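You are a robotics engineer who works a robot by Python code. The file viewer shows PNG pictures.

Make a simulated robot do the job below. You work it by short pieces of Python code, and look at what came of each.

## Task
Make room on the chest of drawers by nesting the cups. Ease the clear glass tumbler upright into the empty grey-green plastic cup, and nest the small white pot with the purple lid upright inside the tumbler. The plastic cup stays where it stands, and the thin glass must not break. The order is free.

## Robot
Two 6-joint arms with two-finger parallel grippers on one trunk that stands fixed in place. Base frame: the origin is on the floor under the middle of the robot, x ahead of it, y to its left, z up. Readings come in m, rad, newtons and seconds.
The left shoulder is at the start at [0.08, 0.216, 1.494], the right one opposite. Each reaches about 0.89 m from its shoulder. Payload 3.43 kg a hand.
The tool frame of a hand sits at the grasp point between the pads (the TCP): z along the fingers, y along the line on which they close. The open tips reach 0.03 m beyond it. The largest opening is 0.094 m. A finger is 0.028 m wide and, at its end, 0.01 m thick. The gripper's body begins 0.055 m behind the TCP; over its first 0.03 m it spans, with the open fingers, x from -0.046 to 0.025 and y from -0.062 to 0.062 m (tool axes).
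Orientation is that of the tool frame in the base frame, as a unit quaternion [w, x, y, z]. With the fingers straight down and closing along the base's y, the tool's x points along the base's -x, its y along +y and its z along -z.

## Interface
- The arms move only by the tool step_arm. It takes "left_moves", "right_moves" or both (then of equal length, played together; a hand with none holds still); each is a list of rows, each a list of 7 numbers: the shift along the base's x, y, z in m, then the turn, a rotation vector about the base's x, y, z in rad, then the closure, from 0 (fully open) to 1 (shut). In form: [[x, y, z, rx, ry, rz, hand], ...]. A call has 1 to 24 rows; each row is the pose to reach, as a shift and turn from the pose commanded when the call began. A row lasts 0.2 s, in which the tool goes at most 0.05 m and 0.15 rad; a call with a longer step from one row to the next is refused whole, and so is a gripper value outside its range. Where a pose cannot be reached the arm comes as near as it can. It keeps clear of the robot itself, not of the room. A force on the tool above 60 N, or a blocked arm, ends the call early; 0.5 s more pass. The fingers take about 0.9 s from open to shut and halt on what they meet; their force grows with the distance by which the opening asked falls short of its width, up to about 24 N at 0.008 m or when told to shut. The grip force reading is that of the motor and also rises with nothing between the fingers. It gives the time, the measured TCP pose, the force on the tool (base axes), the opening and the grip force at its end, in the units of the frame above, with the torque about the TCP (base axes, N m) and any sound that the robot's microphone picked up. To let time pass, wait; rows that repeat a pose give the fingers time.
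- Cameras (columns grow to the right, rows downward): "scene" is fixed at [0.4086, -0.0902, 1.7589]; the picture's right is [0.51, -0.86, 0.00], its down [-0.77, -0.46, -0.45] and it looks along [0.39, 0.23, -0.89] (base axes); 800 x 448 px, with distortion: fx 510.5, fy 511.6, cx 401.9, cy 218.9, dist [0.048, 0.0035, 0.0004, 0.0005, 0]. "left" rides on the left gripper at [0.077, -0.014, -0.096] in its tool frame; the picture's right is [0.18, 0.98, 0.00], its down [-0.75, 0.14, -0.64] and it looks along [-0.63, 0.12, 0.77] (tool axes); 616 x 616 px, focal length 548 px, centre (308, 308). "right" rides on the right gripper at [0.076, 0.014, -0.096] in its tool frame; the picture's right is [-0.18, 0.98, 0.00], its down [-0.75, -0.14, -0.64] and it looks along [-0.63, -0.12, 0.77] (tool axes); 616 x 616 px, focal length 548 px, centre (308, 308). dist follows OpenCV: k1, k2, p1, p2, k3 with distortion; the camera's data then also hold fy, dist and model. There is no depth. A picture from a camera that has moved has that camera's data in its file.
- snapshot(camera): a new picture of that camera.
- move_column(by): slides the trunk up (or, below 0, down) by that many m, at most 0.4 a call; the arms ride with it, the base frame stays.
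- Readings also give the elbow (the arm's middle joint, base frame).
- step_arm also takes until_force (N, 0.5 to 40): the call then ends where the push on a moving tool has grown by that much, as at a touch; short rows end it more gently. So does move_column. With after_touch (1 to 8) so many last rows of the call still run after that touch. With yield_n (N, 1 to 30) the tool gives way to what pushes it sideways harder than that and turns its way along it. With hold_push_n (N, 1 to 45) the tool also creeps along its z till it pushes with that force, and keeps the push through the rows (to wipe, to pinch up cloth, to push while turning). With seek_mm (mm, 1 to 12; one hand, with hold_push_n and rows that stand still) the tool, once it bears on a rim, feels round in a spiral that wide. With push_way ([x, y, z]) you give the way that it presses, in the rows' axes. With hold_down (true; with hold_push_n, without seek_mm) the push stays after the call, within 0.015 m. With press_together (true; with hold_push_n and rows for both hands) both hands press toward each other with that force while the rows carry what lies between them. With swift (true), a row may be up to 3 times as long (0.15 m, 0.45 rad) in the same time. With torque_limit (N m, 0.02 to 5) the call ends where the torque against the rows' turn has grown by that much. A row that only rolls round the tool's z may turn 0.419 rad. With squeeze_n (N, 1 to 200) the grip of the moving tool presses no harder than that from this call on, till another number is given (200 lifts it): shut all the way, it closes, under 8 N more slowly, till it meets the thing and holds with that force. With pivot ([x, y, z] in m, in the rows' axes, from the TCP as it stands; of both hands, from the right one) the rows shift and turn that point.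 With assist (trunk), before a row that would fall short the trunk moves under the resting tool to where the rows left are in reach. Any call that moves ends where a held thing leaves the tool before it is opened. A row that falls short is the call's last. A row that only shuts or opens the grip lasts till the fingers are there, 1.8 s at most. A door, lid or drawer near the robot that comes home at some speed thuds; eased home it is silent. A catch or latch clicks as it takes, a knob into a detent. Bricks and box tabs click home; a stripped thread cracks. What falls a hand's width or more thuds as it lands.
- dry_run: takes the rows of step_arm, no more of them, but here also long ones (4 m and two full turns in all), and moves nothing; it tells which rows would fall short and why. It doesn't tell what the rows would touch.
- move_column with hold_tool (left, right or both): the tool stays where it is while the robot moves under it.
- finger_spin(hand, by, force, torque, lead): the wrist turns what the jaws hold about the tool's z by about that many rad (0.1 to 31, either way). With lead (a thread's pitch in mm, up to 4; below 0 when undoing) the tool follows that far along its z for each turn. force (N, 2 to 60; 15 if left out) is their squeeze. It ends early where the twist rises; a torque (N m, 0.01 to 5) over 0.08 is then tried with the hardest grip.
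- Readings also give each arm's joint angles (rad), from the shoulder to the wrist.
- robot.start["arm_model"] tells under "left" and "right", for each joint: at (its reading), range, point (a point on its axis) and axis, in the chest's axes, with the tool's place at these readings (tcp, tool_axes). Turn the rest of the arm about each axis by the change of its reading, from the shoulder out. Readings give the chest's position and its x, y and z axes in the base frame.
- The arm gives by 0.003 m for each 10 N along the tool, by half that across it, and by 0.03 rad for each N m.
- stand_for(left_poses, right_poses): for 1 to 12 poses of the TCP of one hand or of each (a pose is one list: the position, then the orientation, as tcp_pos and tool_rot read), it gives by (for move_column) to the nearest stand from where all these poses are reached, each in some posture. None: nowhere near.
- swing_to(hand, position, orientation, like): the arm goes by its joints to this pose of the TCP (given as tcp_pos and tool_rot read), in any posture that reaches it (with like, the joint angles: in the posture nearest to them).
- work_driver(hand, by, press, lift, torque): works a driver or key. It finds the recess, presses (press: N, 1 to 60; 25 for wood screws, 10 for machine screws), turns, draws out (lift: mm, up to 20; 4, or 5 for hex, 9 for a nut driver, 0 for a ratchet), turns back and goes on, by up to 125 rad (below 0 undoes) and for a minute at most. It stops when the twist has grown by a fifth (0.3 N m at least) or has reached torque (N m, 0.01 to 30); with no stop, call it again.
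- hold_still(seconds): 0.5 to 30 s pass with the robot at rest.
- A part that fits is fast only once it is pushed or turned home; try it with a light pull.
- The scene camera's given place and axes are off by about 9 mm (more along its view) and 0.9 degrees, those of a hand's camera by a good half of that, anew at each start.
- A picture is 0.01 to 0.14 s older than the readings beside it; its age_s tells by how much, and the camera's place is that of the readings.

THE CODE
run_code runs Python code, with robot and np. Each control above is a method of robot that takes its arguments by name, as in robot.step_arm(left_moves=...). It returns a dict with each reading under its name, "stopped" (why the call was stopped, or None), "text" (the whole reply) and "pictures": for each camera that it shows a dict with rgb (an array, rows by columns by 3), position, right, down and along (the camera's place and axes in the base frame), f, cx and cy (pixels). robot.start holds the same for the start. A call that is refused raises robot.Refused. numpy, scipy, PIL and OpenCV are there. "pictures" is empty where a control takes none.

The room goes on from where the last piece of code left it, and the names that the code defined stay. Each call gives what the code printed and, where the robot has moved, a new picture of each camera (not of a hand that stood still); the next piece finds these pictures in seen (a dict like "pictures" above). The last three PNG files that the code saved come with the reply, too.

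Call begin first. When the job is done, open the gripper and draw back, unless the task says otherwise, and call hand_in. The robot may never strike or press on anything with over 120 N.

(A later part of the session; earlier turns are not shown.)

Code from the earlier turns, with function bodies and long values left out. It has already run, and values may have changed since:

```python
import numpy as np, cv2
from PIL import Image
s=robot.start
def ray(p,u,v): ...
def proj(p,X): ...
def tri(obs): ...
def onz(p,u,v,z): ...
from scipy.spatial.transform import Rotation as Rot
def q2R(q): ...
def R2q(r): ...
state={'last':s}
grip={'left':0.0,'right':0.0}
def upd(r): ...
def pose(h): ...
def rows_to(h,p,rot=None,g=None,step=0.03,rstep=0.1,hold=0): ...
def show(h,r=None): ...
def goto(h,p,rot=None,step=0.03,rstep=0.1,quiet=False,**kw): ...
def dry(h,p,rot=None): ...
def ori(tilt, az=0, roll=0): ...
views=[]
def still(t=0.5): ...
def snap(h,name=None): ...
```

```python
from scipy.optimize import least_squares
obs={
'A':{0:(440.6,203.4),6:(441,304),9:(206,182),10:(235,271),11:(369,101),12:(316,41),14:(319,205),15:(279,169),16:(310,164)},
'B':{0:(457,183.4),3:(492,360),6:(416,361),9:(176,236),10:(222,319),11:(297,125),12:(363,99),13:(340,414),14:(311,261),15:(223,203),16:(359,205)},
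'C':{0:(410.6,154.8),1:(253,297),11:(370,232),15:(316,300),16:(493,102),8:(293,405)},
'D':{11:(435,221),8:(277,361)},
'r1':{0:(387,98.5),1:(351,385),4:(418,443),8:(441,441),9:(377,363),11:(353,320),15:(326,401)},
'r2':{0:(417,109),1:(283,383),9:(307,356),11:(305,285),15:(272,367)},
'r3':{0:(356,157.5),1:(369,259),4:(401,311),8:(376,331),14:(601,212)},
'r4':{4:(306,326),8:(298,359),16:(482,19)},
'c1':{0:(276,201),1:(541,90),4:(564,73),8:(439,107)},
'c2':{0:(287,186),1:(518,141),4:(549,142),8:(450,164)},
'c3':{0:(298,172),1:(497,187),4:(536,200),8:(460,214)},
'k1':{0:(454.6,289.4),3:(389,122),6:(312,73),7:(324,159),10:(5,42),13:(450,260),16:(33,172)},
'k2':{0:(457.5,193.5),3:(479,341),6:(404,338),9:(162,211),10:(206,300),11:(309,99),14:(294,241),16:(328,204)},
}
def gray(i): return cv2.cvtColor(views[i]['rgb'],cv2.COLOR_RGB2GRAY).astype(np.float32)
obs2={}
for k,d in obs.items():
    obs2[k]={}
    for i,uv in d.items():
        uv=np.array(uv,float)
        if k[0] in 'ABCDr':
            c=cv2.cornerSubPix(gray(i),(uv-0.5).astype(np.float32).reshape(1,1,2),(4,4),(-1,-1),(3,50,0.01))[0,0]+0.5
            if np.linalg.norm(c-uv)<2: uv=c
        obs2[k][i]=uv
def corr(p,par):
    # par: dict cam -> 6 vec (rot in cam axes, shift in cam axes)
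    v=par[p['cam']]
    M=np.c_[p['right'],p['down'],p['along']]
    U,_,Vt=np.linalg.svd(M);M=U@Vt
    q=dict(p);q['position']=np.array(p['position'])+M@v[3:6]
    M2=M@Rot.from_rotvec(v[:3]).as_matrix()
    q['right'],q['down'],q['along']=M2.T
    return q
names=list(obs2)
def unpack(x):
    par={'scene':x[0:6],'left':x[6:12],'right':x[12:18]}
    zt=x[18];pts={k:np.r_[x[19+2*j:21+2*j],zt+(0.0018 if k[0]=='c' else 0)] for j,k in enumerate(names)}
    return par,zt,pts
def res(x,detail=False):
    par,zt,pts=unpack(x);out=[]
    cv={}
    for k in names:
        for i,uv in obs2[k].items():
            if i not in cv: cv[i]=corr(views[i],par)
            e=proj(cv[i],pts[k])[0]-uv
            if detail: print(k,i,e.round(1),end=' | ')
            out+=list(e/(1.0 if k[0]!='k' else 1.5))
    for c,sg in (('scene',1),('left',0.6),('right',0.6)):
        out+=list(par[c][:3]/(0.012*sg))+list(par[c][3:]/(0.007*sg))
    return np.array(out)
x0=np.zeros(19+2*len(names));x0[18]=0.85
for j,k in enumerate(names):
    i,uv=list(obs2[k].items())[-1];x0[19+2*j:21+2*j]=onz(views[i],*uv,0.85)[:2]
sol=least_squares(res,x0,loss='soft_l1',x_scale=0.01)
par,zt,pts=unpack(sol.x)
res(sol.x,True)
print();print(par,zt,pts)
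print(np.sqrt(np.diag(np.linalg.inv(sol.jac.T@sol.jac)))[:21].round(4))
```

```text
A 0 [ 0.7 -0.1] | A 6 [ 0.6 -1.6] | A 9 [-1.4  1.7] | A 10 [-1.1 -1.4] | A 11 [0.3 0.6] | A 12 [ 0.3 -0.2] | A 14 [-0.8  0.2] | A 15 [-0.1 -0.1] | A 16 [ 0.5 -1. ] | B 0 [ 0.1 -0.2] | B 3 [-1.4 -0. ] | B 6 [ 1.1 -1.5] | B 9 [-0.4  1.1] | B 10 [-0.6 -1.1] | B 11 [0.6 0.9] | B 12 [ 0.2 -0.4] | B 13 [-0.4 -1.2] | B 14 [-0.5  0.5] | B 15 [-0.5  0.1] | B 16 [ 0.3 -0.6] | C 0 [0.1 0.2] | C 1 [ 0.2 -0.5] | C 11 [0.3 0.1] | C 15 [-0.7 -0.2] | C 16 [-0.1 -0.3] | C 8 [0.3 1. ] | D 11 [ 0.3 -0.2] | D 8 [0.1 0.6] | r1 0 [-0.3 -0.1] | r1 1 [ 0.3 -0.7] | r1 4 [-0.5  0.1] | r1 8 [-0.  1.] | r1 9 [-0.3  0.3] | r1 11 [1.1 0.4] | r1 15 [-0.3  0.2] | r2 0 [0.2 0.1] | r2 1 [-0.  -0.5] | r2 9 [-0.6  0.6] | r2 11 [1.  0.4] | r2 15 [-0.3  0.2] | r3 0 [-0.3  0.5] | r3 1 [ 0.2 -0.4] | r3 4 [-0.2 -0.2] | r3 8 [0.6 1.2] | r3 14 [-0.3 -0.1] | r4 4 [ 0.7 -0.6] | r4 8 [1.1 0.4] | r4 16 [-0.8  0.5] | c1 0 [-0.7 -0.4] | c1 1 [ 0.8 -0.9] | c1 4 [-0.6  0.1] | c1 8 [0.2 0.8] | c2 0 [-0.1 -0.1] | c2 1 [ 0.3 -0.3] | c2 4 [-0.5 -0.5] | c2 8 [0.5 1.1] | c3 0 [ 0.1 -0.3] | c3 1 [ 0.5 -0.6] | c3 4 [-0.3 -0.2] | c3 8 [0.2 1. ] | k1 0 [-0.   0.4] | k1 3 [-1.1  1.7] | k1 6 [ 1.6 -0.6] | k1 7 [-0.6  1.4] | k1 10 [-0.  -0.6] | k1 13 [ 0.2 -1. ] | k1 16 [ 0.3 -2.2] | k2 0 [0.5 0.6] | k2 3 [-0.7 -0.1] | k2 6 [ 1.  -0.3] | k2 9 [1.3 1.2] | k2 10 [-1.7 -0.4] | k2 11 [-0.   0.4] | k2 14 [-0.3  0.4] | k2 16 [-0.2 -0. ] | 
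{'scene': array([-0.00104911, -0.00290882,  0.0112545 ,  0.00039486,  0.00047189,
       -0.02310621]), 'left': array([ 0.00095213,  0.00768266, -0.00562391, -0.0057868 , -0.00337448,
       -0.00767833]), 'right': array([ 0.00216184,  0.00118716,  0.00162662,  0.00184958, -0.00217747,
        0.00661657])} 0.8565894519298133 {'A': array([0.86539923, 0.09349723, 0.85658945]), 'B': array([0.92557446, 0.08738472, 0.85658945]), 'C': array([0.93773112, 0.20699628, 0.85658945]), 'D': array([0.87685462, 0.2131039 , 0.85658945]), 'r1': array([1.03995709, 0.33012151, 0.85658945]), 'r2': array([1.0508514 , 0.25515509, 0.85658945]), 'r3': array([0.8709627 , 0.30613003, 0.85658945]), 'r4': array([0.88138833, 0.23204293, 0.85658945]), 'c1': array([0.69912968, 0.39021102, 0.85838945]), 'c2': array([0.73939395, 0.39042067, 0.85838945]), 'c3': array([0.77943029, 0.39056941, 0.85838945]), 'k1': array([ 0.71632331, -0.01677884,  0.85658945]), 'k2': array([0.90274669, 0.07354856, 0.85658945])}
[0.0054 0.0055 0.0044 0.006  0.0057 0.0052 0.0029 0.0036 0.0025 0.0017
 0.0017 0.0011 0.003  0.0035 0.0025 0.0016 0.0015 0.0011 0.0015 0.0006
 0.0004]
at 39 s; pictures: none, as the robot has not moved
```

```python
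from scipy.ndimage import map_coordinates, gaussian_filter
def CV(i): return corr(views[i],par)
def circ(c,r,n=72):
    t=np.linspace(0,2*np.pi,n,endpoint=False)
    return np.c_[c[0]+r*np.cos(t),c[1]+r*np.sin(t),np.full(n,c[2])]
man={'cup':{1:[(179,235),(304,240),(240,189),(245,293)],4:[(150,345),(300,355),(225,298),(228,403)],9:[(314,285),(468,265),(395,231),(390,323)],10:[(338,372),(500,350),(425,324),(405,401)],15:[(340,312),(400,273),(420,367)],16:[(309,110),(494,70),(385,171)],14:[(411,250),(571,225),(495,181)]},
'tum':{3:[(364,260),(450,191),(430,315)],6:[(259,222),(434,215),(345,144),(340,297)],7:[(281,378),(482,360),(390,318),(370,428)],12:[(185,155),(80,69),(110,226)],13:[(367,392),(490,392),(425,362)],14:[(49,122),(105,69),(212,155),(160,211)],9:[(70,152),(148,85)],11:[(435,55)],15:[(255,91)]},
'lid':{2:[(585,78),(535,131),(499,95),(550,48)],3:[(244,208),(330,208),(287,247),(287,170)],6:[(126,152),(230,162),(183,205),(175,110)],7:[(241,290),(188,332),(185,252)],13:[(315,278),(396,280),(355,310),(355,252)]}}
fits={}
def cres(x,d,cams=None):
    out=[]
    for i,l in d.items():
        c=CV(i) if cams is None else cams[i]
        for u,v in l:
            X=onz(c,u,v,x[2]);out.append((np.linalg.norm(X[:2]-x[:2])-x[3])*1000)
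    return np.array(out)
for k,x0 in dict(cup=[0.81,0.19,0.96,0.04],tum=[0.765,0,0.95,0.04],lid=[0.75,-0.08,0.91,0.027]).items():
    so=least_squares(cres,x0,args=(man[k],),x_scale=0.01);fits[k]=so.x;print(k,so.x.round(4),so.fun.round(1))
def overlay(i,curves,box=None,sc=2,cam=None,img=None):
    c=cam or CV(i);im=views[i]['rgb'] if img is None else img
    if box is None: box=(0,0,im.shape[1],im.shape[0])
    im=cv2.resize(np.ascontiguousarray(im[box[1]:box[3],box[0]:box[2]]),None,fx=sc,fy=sc,interpolation=cv2.INTER_CUBIC)
    for cu in curves:
        for u,v in proj(c,cu):
            cv2.circle(im,(int(round((u-box[0])*sc-0.5)),int(round((v-box[1])*sc-0.5))),1,(0,255,255),-1)
    return im
cs=[circ(f[:3],f[3]) for f in fits.values()]
Image.fromarray(overlay(7,cs,(100,130,520,460),3)).save('a.png')
Image.fromarray(overlay(10,cs,(280,140,560,440),3)).save('b.png')
```

```text
cup [0.8093 0.1899 0.9588 0.0422] [-0.5  0.4 -1.4  0.5 -0.9  0.8 -0.7 -0.6  0.5  1.3 -0.  -1.9  0.   1.2
 -1.4  1.6  0.3  1.  -1.8  1.3  0.2 -0.2  0.4 -0.2  0.3]
tum [0.7546 0.0022 0.9494 0.0396] [-0.1  0.8 -0.3  1.2 -1.3 -0.1  1.   0.  -0.2 -0.2  0.4 -0.3  0.6 -0.6
  0.3  0.5 -1.1 -1.1  0.2  0.8  1.2 -0.8  0.9 -1.4 -0.6]
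lid [ 0.7475 -0.0799  0.9089  0.0255] [-0.3 -1.   0.5 -0.1 -0.9  0.2 -1.   0.8  1.1 -1.5  0.9 -2.1  0.5 -0.2
  1.4  0.4  0.2  1.4 -0.3]
at 39 s; pictures: a.png, b.png
```

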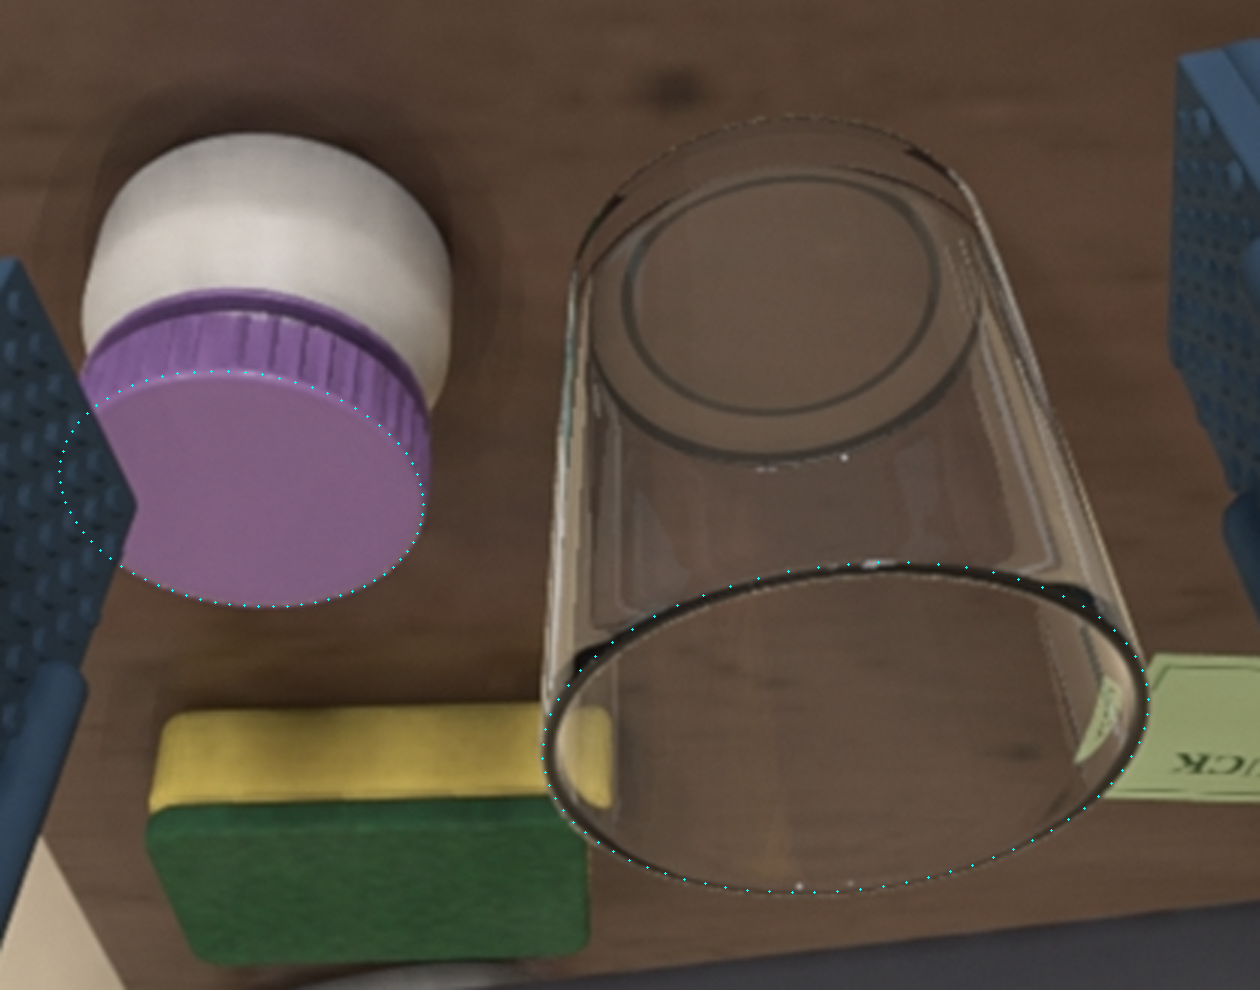

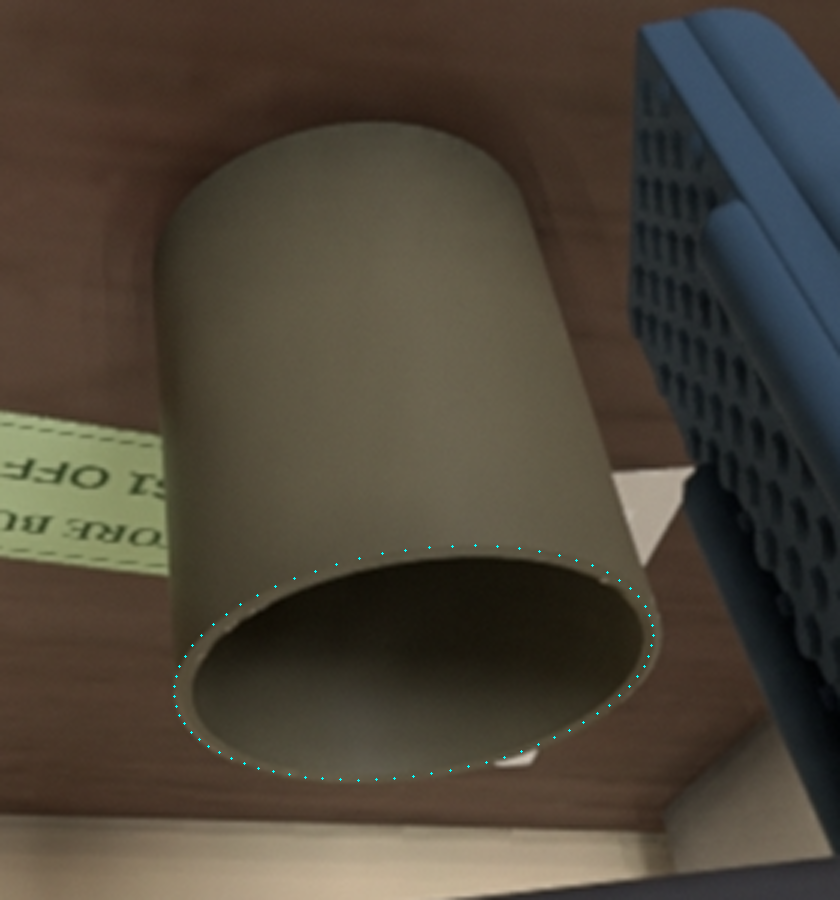

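```python
def sil(cam,u,v,c):
    o,d=ray(cam,u,v)
    t=((c[:2]-o[:2])@d[:2])/(d[:2]@d[:2]);X=o+t*d
    e=X[:2]-c[:2]
    return X[2],np.linalg.norm(e)
def crop(i,box,sc,name,img=None):
    im=views[i]['rgb'] if img is None else img
    im=cv2.resize(np.ascontiguousarray(im[box[1]:box[3],box[0]:box[2]]),None,fx=sc,fy=sc,interpolation=cv2.INTER_CUBIC)
    Image.fromarray(im).save(name)
c7=CV(7);c10=CV(10)
def f7(u,v): return 100+u/3,130+v/3
def f10(u,v): return 280+u/3,140+v/3
print('tumbler')
for uv in [(570,285),(560,440),(548,600),(541,700),(975,200),(1030,350),(1090,510),(1140,645)]:
    print(uv,np.round(sil(c7,*f7(*uv),fits['tum']),4))
print('bottom',np.linalg.norm(onz(c7,*f7(790,115),zt)[:2]-fits['tum'][:2]))
print('pot')
for uv in [(82,310),(90,260),(110,200),(452,290),(445,250),(450,350),(430,440),(425,500)]:
    print(uv,np.round(sil(c7,*f7(*uv),fits['lid']),4))
print('bottom',np.linalg.norm(onz(c7,*f7(260,132),zt)[:2]-fits['lid'][:2]))
print('cup')
for uv in [(153,270),(160,410),(168,575),(172,680),(523,195),(560,310),(611,472),(643,568),(660,620)]:
    print(uv,np.round(sil(c10,*f10(*uv),fits['cup']),4))
print('bottom',np.linalg.norm(onz(c10,*f10(370,121),zt)[:2]-fits['cup'][:2]))
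for uv in [(193,690),(642,635),(470,558)]: print('inner',np.linalg.norm(onz(c10,*f10(*uv),fits['cup'][2])[:2]-fits['cup'][:2]))
im=views[16]['rgb'].astype(float)/255
crop(16,(270,0,520,200),4,'a.png',img=(im**0.45*255).astype(np.uint8))
im=views[0]['rgb'].astype(float)/255
crop(0,(350,150,420,230),10,'b.png',img=(im**0.45*255).astype(np.uint8))
crop(6,(240,70,450,310),5,'c.png')
```

```text
tumbler
(570, 285) [0.8567 0.035 ]
(560, 440) [0.8927 0.0369]
(548, 600) [0.924  0.0388]
(541, 700) [0.9411 0.0398]
(975, 200) [0.8512 0.0346]
(1030, 350) [0.8882 0.0367]
(1090, 510) [0.921  0.0388]
(1140, 645) [0.9445 0.0402]
bottom 0.03362658883821935
pot
(82, 310) [0.8807 0.0278]
(90, 260) [0.8699 0.0286]
(110, 200) [0.855 0.028]
(452, 290) [0.8614 0.028 ]
(445, 250) [0.8513 0.0265]
(450, 350) [0.8756 0.0282]
(430, 440) [0.8951 0.0259]
(425, 500) [0.9071 0.0257]
bottom 0.025045184686671888
cup
(153, 270) [0.8548 0.0385]
(160, 410) [0.8933 0.0399]
(168, 575) [0.933  0.0413]
(172, 680) [0.9555 0.0423]
(523, 195) [0.856  0.0409]
(560, 310) [0.8881 0.0417]
(611, 472) [0.9277 0.0425]
(643, 568) [0.9488 0.0432]
(660, 620) [0.9594 0.0435]
bottom 0.03812591381562467
inner 0.03878593890565396
inner 0.04029792723261824
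inner 0.038625929652248966
at 39 s; pictures: a.png, b.png, c.png
```

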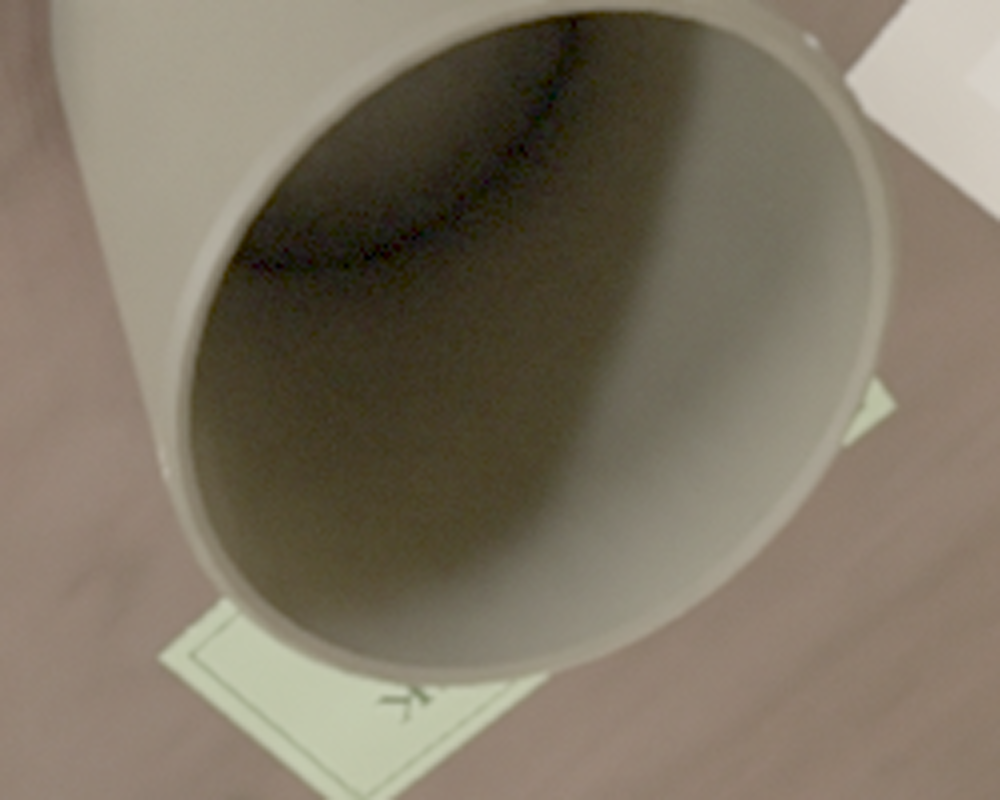

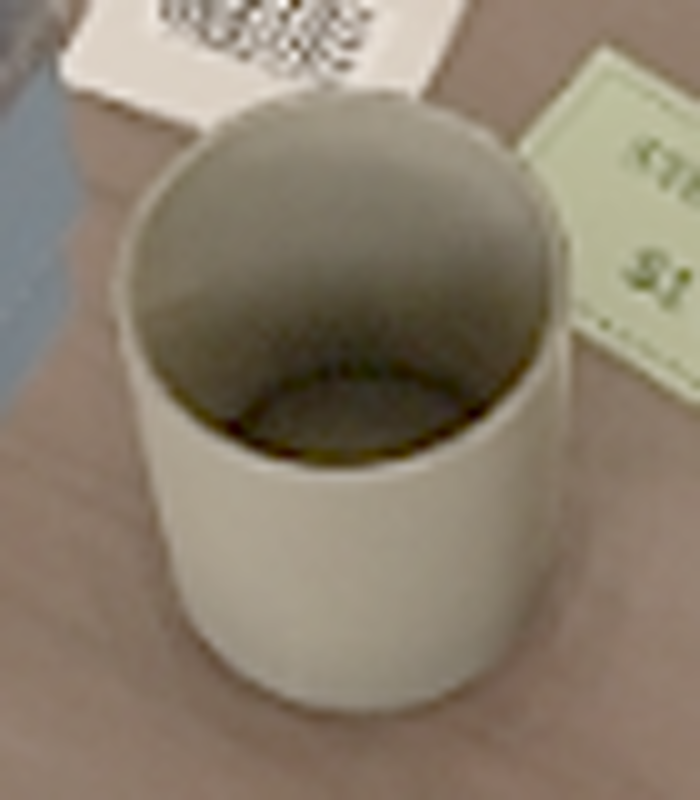

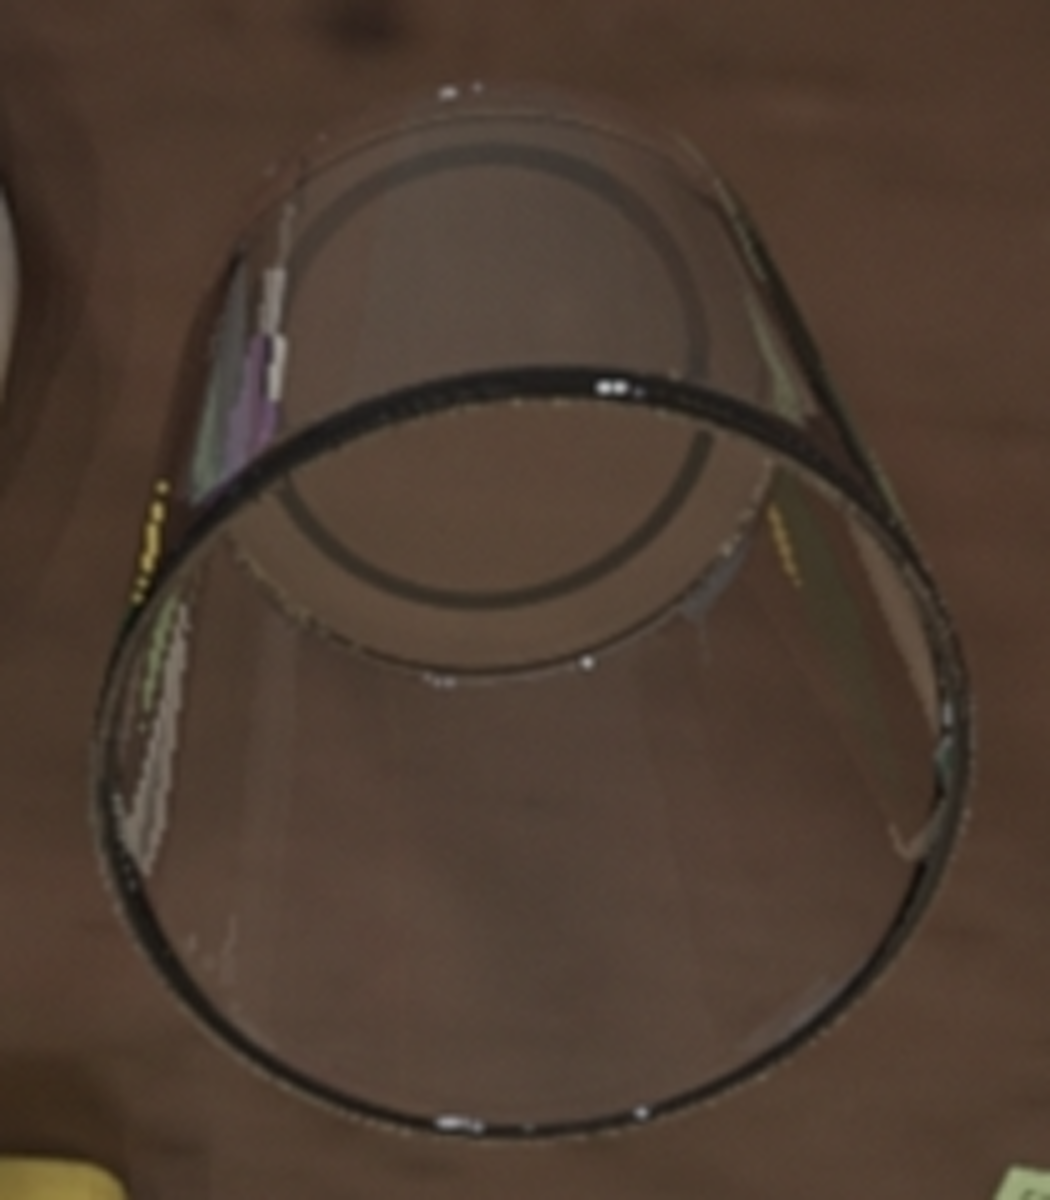

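```python
AM=s['arm_model']
def fk(h,q,zc):
    m=AM[h];Rm=np.eye(3);t=np.zeros(3);pts=[]
    for j in range(7):
        a=np.array(m['axis'][j]);pt=np.array(m['point'][j])
        pts.append(Rm@pt+t+[0,0,zc])
        if np.linalg.norm(a)<0.5: continue
        Rj=Rot.from_rotvec(a/np.linalg.norm(a)*(q[j]-m['at'][j])).as_matrix()
        t=Rm@(pt-Rj@pt)+t;Rm=Rm@Rj
    return Rm@np.array(m['tcp'])+t+[0,0,zc],Rot.from_matrix(Rm@np.array(m['tool_axes']).T),pts
IDX=[0,1,3,4,5,6]
def ik(h,p,rot,zc,q0=None,n=12):
    rg=np.array(AM[h]['range'])[IDX];sols=[]
    rng=np.random.default_rng(0)
    def f(x):
        q=np.zeros(7);q[IDX]=x;pp,rr,_=fk(h,q,zc)
        return np.r_[pp-p,0.3*(rr*rot.inv()).as_rotvec()]
    starts=[np.clip(np.array(q0)[IDX],rg[:,0]+1e-3,rg[:,1]-1e-3)] if q0 is not None else [np.r_[0,0.7,1.0,rng.uniform(-2.5,2.5),rng.uniform(-1.5,1.5),rng.uniform(-2.8,2.8)] for _ in range(n)]
    for x0 in starts:
        so=least_squares(f,x0,bounds=(rg[:,0],rg[:,1]),max_nfev=40)
        if np.linalg.norm(so.fun)<1e-3:
            q=np.zeros(7);q[IDX]=so.x
            if not any(np.abs(q-a).max()<0.05 for a in sols): sols.append(q)
    return sols
l=state['last']
print(fk('left',l['left_joint angles'],l['chest position'][2])[0],l['left_tcp_pos'])
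np.set_printoptions(precision=4,suppress=True,linewidth=160)
T=np.array([0.7546,0.0022]);C=np.array([0.8093,0.1899]);PT=np.array([0.7475,-0.0799])
for zc in (1.28,):
    print('zc',zc)
    for az in (-45,-35,0):
        print('L grasp',az,[q.round(2) for q in ik('left',np.r_[T,0.925],ori(85,az,180),zc,n=6)])
    for rl in (105,255):
        print('L tilt',rl,(ori(85,-45,rl).apply([1,0,0])),[q.round(2) for q in ik('left',np.array([0.73,0.03,0.98]),ori(85,-45,rl),zc,n=6)])
    for az in (-30,-20,20):
        print('L cup',az,[q.round(2) for q in ik('left',np.r_[C,0.97],ori(90,az,180),zc,n=6)])
    print('R pot',[q.round(2) for q in ik('right',np.r_[PT,0.93],ori(12,11,0),zc,n=6)])
    print('R ins',[q.round(2) for q in ik('right',np.array([0.70,0.0,1.0]),ori(63,45,180),zc,n=6)])
```

```text
[0.73987708 0.16863736 1.09960218] [0.7404, 0.1697, 1.1003]
zc 1.28
L grasp -45 [array([-0.13,  0.54,  0.  ,  1.  , -1.68,  0.66, -1.5 ]), array([-0.13,  0.54,  0.  ,  1.  ,  1.46, -0.66,  1.64])]
L grasp -35 [array([-0.19,  0.47,  0.  ,  1.11, -1.81,  0.44, -1.34]), array([-0.19,  0.47,  0.  ,  1.11,  1.33, -0.44,  1.8 ])]
L grasp 0 [array([-0.43,  0.48,  0.  ,  1.11, -1.33, -0.44, -1.8 ]), array([-0.43,  0.48,  0.  ,  1.11,  1.81,  0.44,  1.35])]
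L tilt 105 [0.699  0.6671 0.2578] [array([-0.08,  0.44,  0.  ,  1.33,  1.21, -0.76, -3.  ]), array([-0.08,  0.44,  0.  ,  1.33, -1.93,  0.76,  0.14])]
L tilt 255 [-0.6671 -0.699   0.2578] [array([-0.08,  0.44,  0.  ,  1.33, -1.93,  0.76, -2.48]), array([-0.08,  0.44,  0.  ,  1.33,  1.21, -0.76,  0.66])]
L cup -30 [array([ 0.14,  0.62,  0.  ,  0.96, -1.57,  0.66, -1.57]), array([ 0.14,  0.62,  0.  ,  0.96,  1.57, -0.66,  1.58])]
L cup -20 [array([ 0.08,  0.55,  0.  ,  1.08, -1.69,  0.43, -1.44]), array([ 0.08,  0.55,  0.  ,  1.08,  1.45, -0.43,  1.7 ])]
L cup 20 [array([-0.18,  0.57,  0.  ,  1.04, -1.51, -0.53, -1.64]), array([-0.18,  0.57,  0.  ,  1.04,  1.63,  0.53,  1.5 ])]
R pot [array([-0.2 ,  0.97,  0.  ,  0.79, -0.  , -1.55,  0.01])]
R ins [array([-0.17,  0.48,  0.  ,  1.58,  0.6 , -1.13,  2.55]), array([-0.17,  0.48,  0.  ,  1.58, -2.54,  1.13, -0.6 ])]
at 39 s; pictures: none, as the robot has not moved
```

```python
l=state['last'];zc=l['chest position'][2];print(zc,l['left_joint angles'])
qR=ik('right',np.array([0.66,-0.27,1.29]),ori(40,-5,0),zc,q0=[0,0.7,0,1.1,0,-1.5,0]);print(qR)
goto('right',[0.66,-0.27,1.29],ori(40,-5,0))
pL=np.array([0.68,0.10,1.27]);rL=ori(85,-40,180)
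qL=ik('left',pL,rL,zc,q0=[-0.13,0.54,0,1,1.46,-0.66,1.64]);print(qL)
goto('left',[0.72,0.17,1.22],ori(35,-5,55))
r=upd(robot.swing_to(hand='left',position=list(pL),orientation=R2q(rL),like=list(qL[0])));print(r['text'])
```

```text
1.4943 [-0.068, 0.815, 0.0, 0.948, 0.01, -1.496, -0.976]
[array([ 0.095 ,  0.5897,  0.    ,  1.9135,  0.0051, -1.8056, -0.0048])]
right t 41.0 pos [0.6599, -0.2687, 1.29] rot [0.343, 0.038, 0.939, -0.016] F [0.2, 0.1, 0.1] T [0.02, -0.02, 0.03] w 0.094 gf 0.0 stop None
[array([ 0.0353,  0.3227,  0.    ,  1.7666,  0.9848, -0.9279,  2.3287])]
left t 42.6 pos [0.7179, 0.168, 1.2198] rot [0.27, 0.477, 0.827, 0.128] F [0.4, -0.1, 0.5] T [-0.01, -0.01, 0.01] w 0.0941 gf 0.1 stop None
Traceback (most recent call last):
  File "code13", line 8, in <module>
    r=upd(robot.swing_to(hand='left',position=list(pL),orientation=R2q(rL),like=list(qL[0])));print(r['text'])
          ~~~~~~~~~~~~~~^^^^^^^^^^^^^^^^^^^^^^^^^^^^^^^^^^^^^^^^^^^^^^^^^^^^^^^^^^^^^^^^^^^^
Refused: it found no way there; nothing moved
at 43 s; pictures: scene, right, left
```

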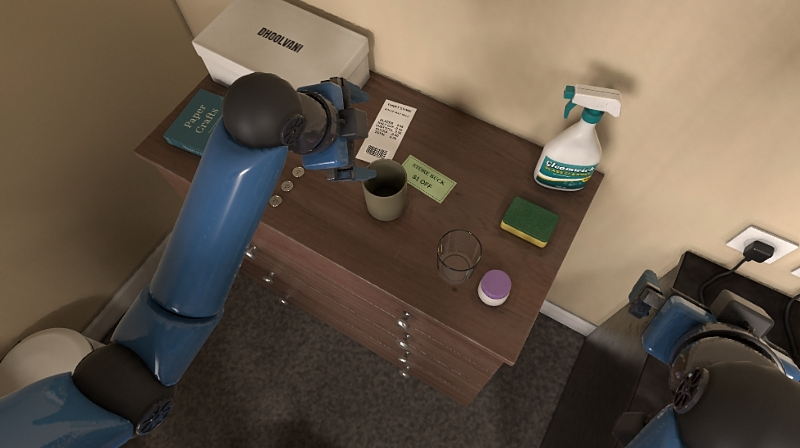

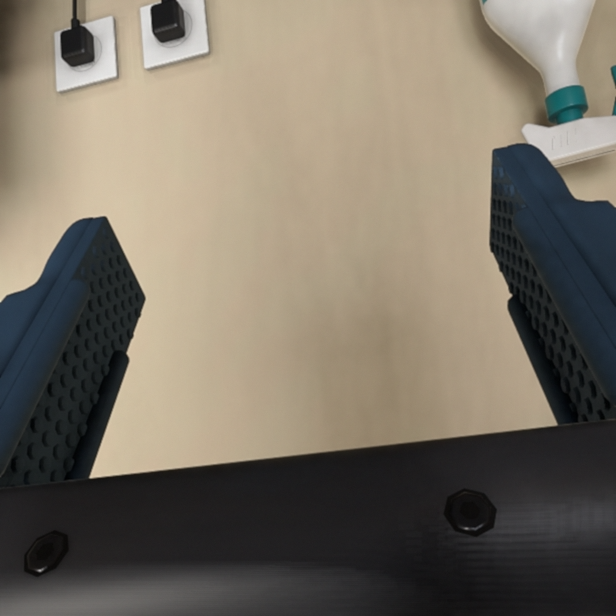

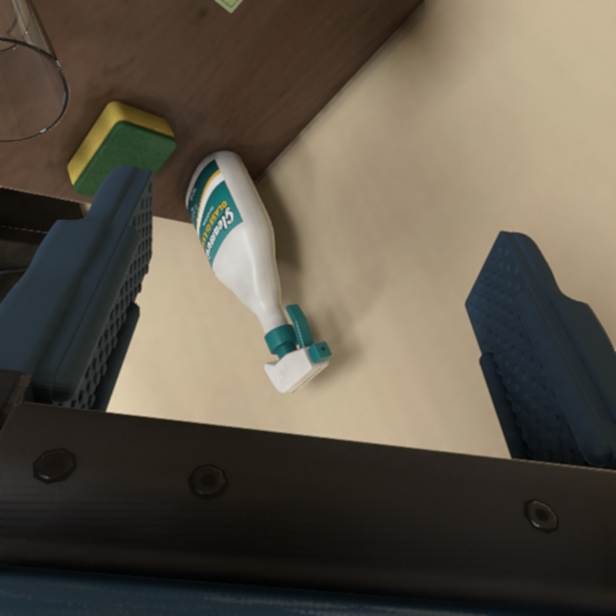

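```python
def jpath(h,q1,n=None):
    l=state['last'];q0=np.array(l[h+'_joint angles']);zc=l['chest position'][2]
    p0,r0=pose(h);pf,rf,_=fk(h,q0,zc)
    fine=[fk(h,q0+(np.array(q1)-q0)*t,zc)[:2] for t in np.linspace(0,1,201)]
    out=[];lp,lr=fine[0]
    for k,(p,r_) in enumerate(fine[1:],1):
        if np.linalg.norm(p-lp)>0.03 or (r_*lr.inv()).magnitude()>0.11 or k==200:
            out.append((p,r_));lp,lr=p,r_
    return out
def rows_abs(h,path):
    p0,r0=pose(h)
    return [[*map(float,p-p0),*map(float,(r_*r0.inv()).as_rotvec()),grip[h]] for p,r_ in path]
def follow(h,path,chunk=16,check=True):
    for i in range(0,len(path),chunk):
        rows=rows_abs(h,path[i:i+chunk])
        if check:
            d=robot.dry_run(**{h+'_moves':rows})['text']
            if 'every row is in reach' not in d: print(d);return False
        r=upd(robot.step_arm(**{h+'_moves':rows}));show(h);print(r[h+'_joint angles'])
        if r['stopped']: return False
    return True
path=jpath('left',qL[0]);print(len(path),np.array([p for p,_ in path])[::4])
follow('left',path)
```

```text
33 [[0.7185 0.1639 1.2168]
 [0.7188 0.1456 1.2137]
 [0.7169 0.1306 1.2148]
 [0.7134 0.1181 1.219 ]
 [0.7084 0.108  1.226 ]
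 [0.7022 0.1009 1.2355]
 [0.695  0.0972 1.2467]
 [0.6871 0.0971 1.2592]
 [0.68   0.1    1.27  ]]
left t 46.1 pos [0.711, 0.1126, 1.2241] rot [0.302, -0.27, 0.832, -0.379] F [-0.1, -0.1, 0.2] T [0.02, 0.01, 0.05] w 0.0941 gf 0.0 stop None
[-0.017, 0.476, 0.0, 1.669, 0.501, -1.253, 0.717]
left t 49.7 pos [0.6805, 0.0984, 1.2691] rot [0.216, 0.69, -0.269, 0.636] F [0.2, 0.2, 0.6] T [-0.03, 0.01, 0.02] w 0.0941 gf 0.0 stop None
[0.033, 0.323, 0.0, 1.765, 0.979, -0.932, 2.288]
left t 50.3 pos [0.6798, 0.1, 1.2695] rot [0.231, 0.691, -0.252, 0.637] F [0.6, -0.3, 0.6] T [0.0, -0.02, -0.01] w 0.0941 gf 0.1 stop None
[0.033, 0.318, 0.0, 1.763, 0.991, -0.916, 2.318]
at 50 s; pictures: scene, left
```

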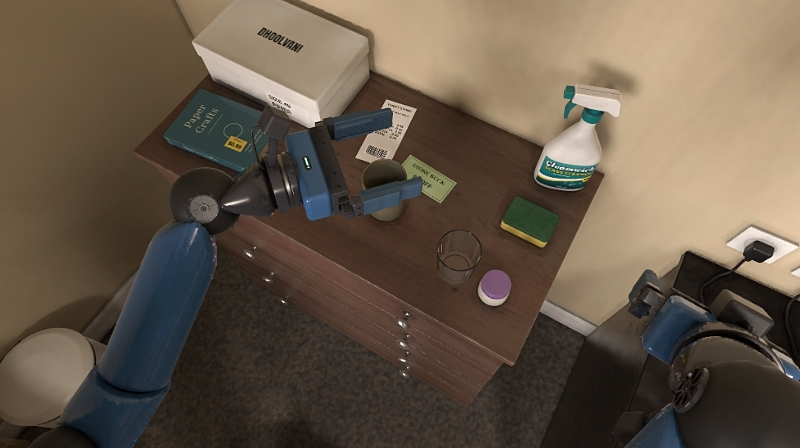

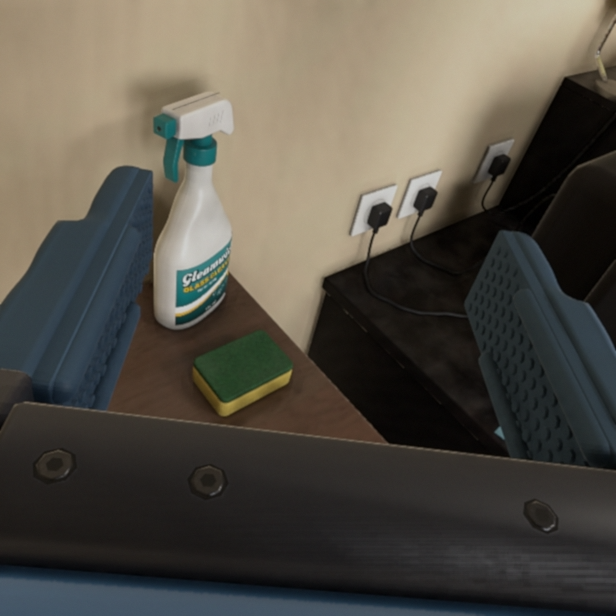

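```python
S=CV(0)
for uv in [(135,152),(513,364),(604,173)]: print(onz(S,*uv,zt))
print('cab corner',tri([(S,686,252),(CV(2),228,349)]))
sc=seen['scene']['rgb']
p,r_=pose('left')
def tp(x,y,z,h='left'):
    p,r_=pose(h);return p+r_.apply([x,y,z])
cur=[np.array([tp(x,y,z) for x in (-0.014,0.014) for y in (-0.057,-0.047,0.047,0.057) for z in (0.03,)]),np.array([tp(0,0,z) for z in np.arange(-0.22,0.031,0.01)]),np.array([tp(0.077,-0.014,-0.096)])]
Image.fromarray(overlay(0,cur,(160,80,440,260),5,img=sc)).save('a.png')
```

```text
[0.6445 0.7205 0.8566]
[ 0.6479 -0.1682  0.8566]
[ 1.1003 -0.166   0.8566]
cab corner (array([ 1.1075, -0.406 ,  0.7069]), [0.0003, 0.0003])
at 50 s; pictures: a.png
```

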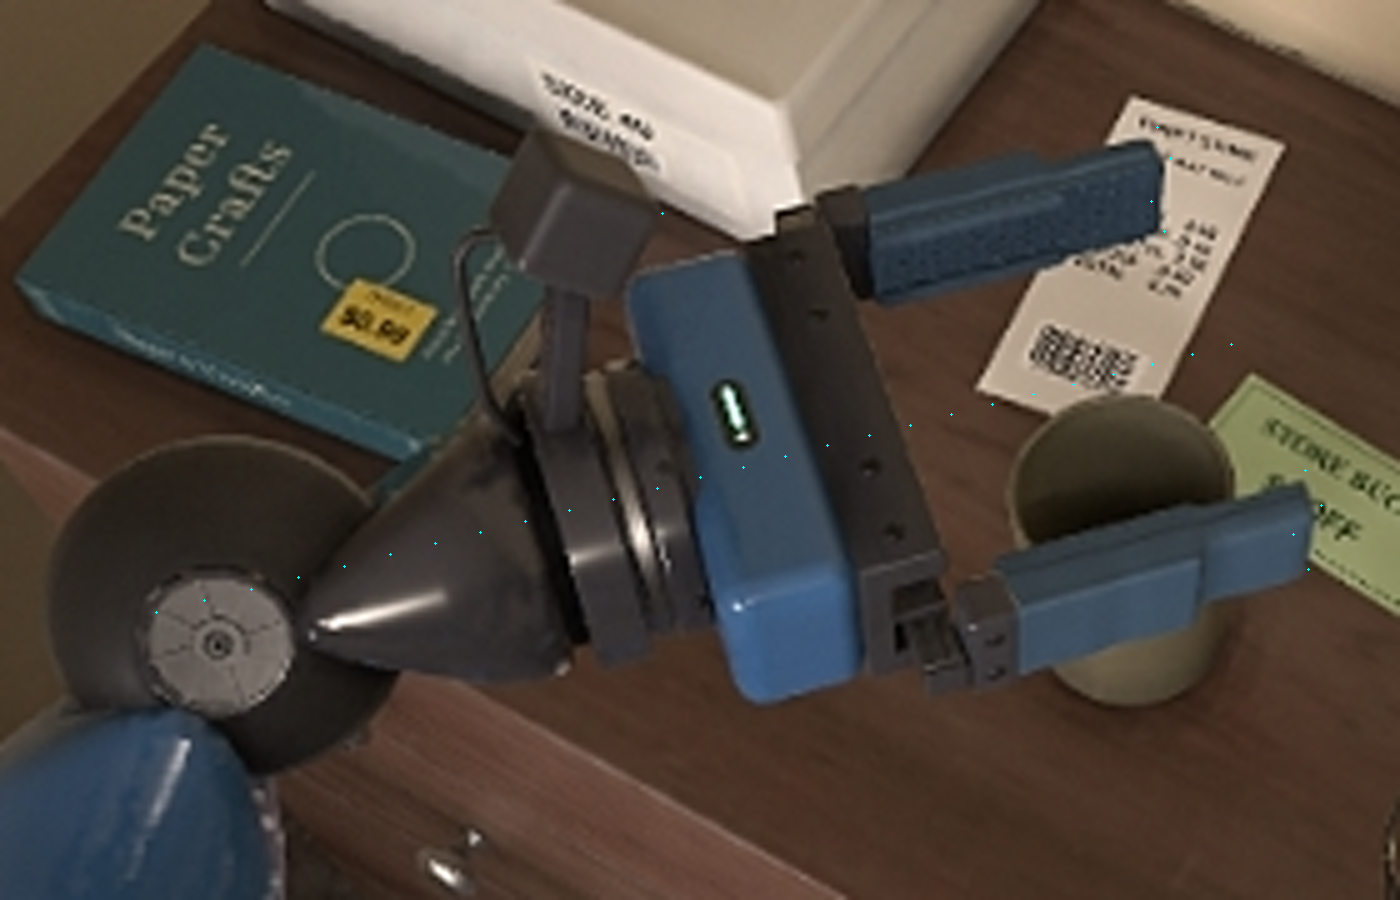

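```python
r=upd(robot.move_column(by=-0.21));print(r['text'])
AZ=-42
u=np.array([np.cos(np.radians(AZ)),np.sin(np.radians(AZ))])
pre=np.r_[T-0.10*u,0.99]
dry('left',pre,ori(83,AZ,180))
```

```text
time_s: 53.4
left_tcp_pos: [0.6805, 0.1002, 1.0606]
left_tool_rot: [0.229, 0.691, -0.252, 0.637]
left_contact_force: [0.1, -0.5, -0.5]
left_torque: [0.02, 0.02, -0.01]
left_grip_width: 0.0941
left_grip_force: 0.1
left_joint angles: [0.035, 0.319, 0.0, 1.765, 0.99, -0.918, 2.32]
left_elbow: [0.2312, 0.2231, 0.9523]
right_tcp_pos: [0.6598, -0.2685, 1.0795]
right_tool_rot: [0.343, 0.038, 0.939, -0.016]
right_contact_force: [-0.3, 0.4, 0.0]
right_torque: [-0.02, -0.01, 0.03]
right_grip_width: 0.094
right_grip_force: 0.1
right_joint angles: [0.094, 0.586, 0.0, 1.916, 0.003, -1.803, -0.009]
right_elbow: [0.309, -0.234, 1.0017]
trunk travel left (down, up): [-0.615, 0.225]
chest position: [0.0005, 0.0012, 1.284]
chest axes: [[1.0, 0.0, 0.0002], [0.0, 1.0, 0.0], [-0.0002, 0.0, 1.0]]
every row is in reach
at 53 s; pictures: scene, right, left
```

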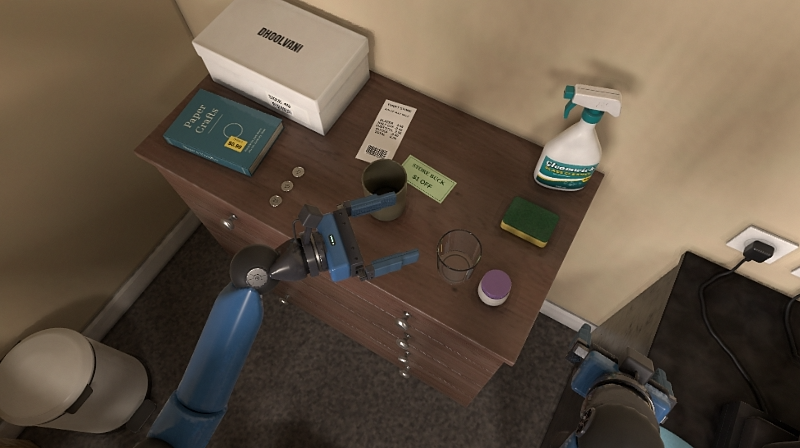

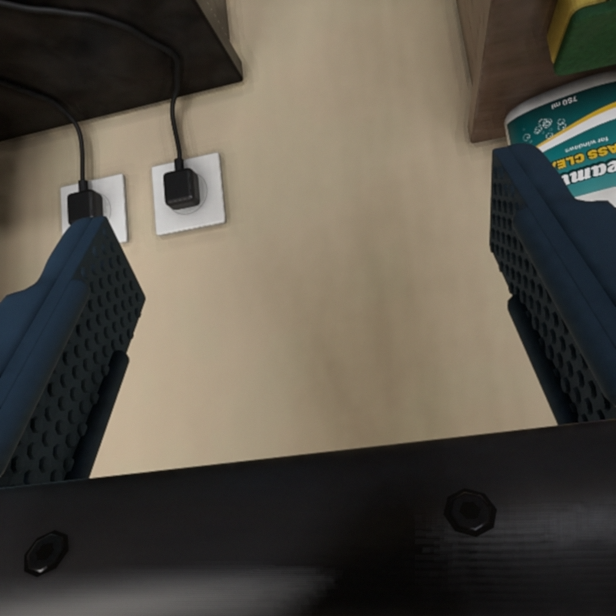

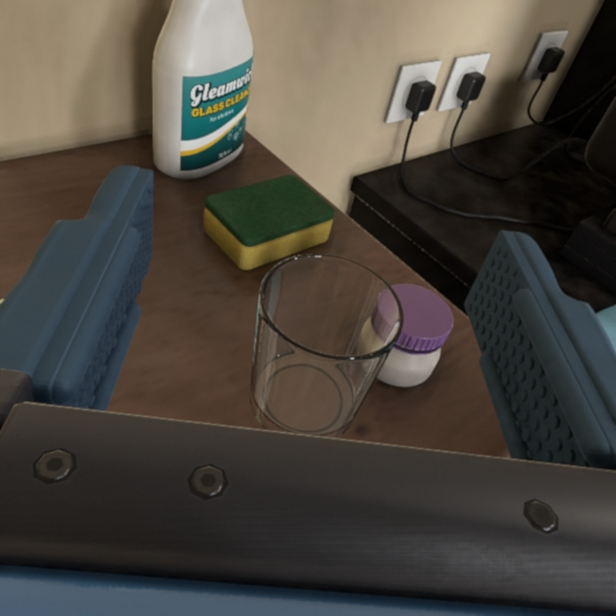

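```python
goto('left',np.r_[T-0.10*u,0.98],ori(83,AZ,180))
pa=snap('left');ia=len(views)-1
goto('left',np.r_[T-0.085*u,0.927],ori(83,AZ,180),step=0.015)
pb=snap('left');ib=len(views)-1
def tumc(c=T,z0=zt): return [circ(np.r_[c,z0+0.093],0.0402),circ(np.r_[c,z0],0.0349)]
def potc(c=PT,z0=zt): return [circ(np.r_[c,z0+0.0523],0.0257)]
Image.fromarray(overlay(ia,tumc()+potc(),(140,80,560,460),3)).save('a.png')
Image.fromarray(overlay(ib,tumc()+potc(),(140,0,560,420),3)).save('b.png')
```

```text
left t 54.5 pos [0.6795, 0.0675, 0.9783] rot [0.238, 0.7, -0.266, 0.619] F [1.4, 0.3, 0.6] T [-0.03, 0.01, -0.04] w 0.0941 gf 0.0 stop None
view 17 left [0.6248 0.1372 1.0655]
left t 56.2 pos [0.6929, 0.0602, 0.9281] rot [0.241, 0.699, -0.27, 0.617] F [0.8, -0.1, 0.5] T [0.0, -0.01, -0.02] w 0.0941 gf 0.1 stop None
view 18 left [0.6385 0.1285 1.0122]
at 57 s; pictures: scene, left, a.png, b.png
```

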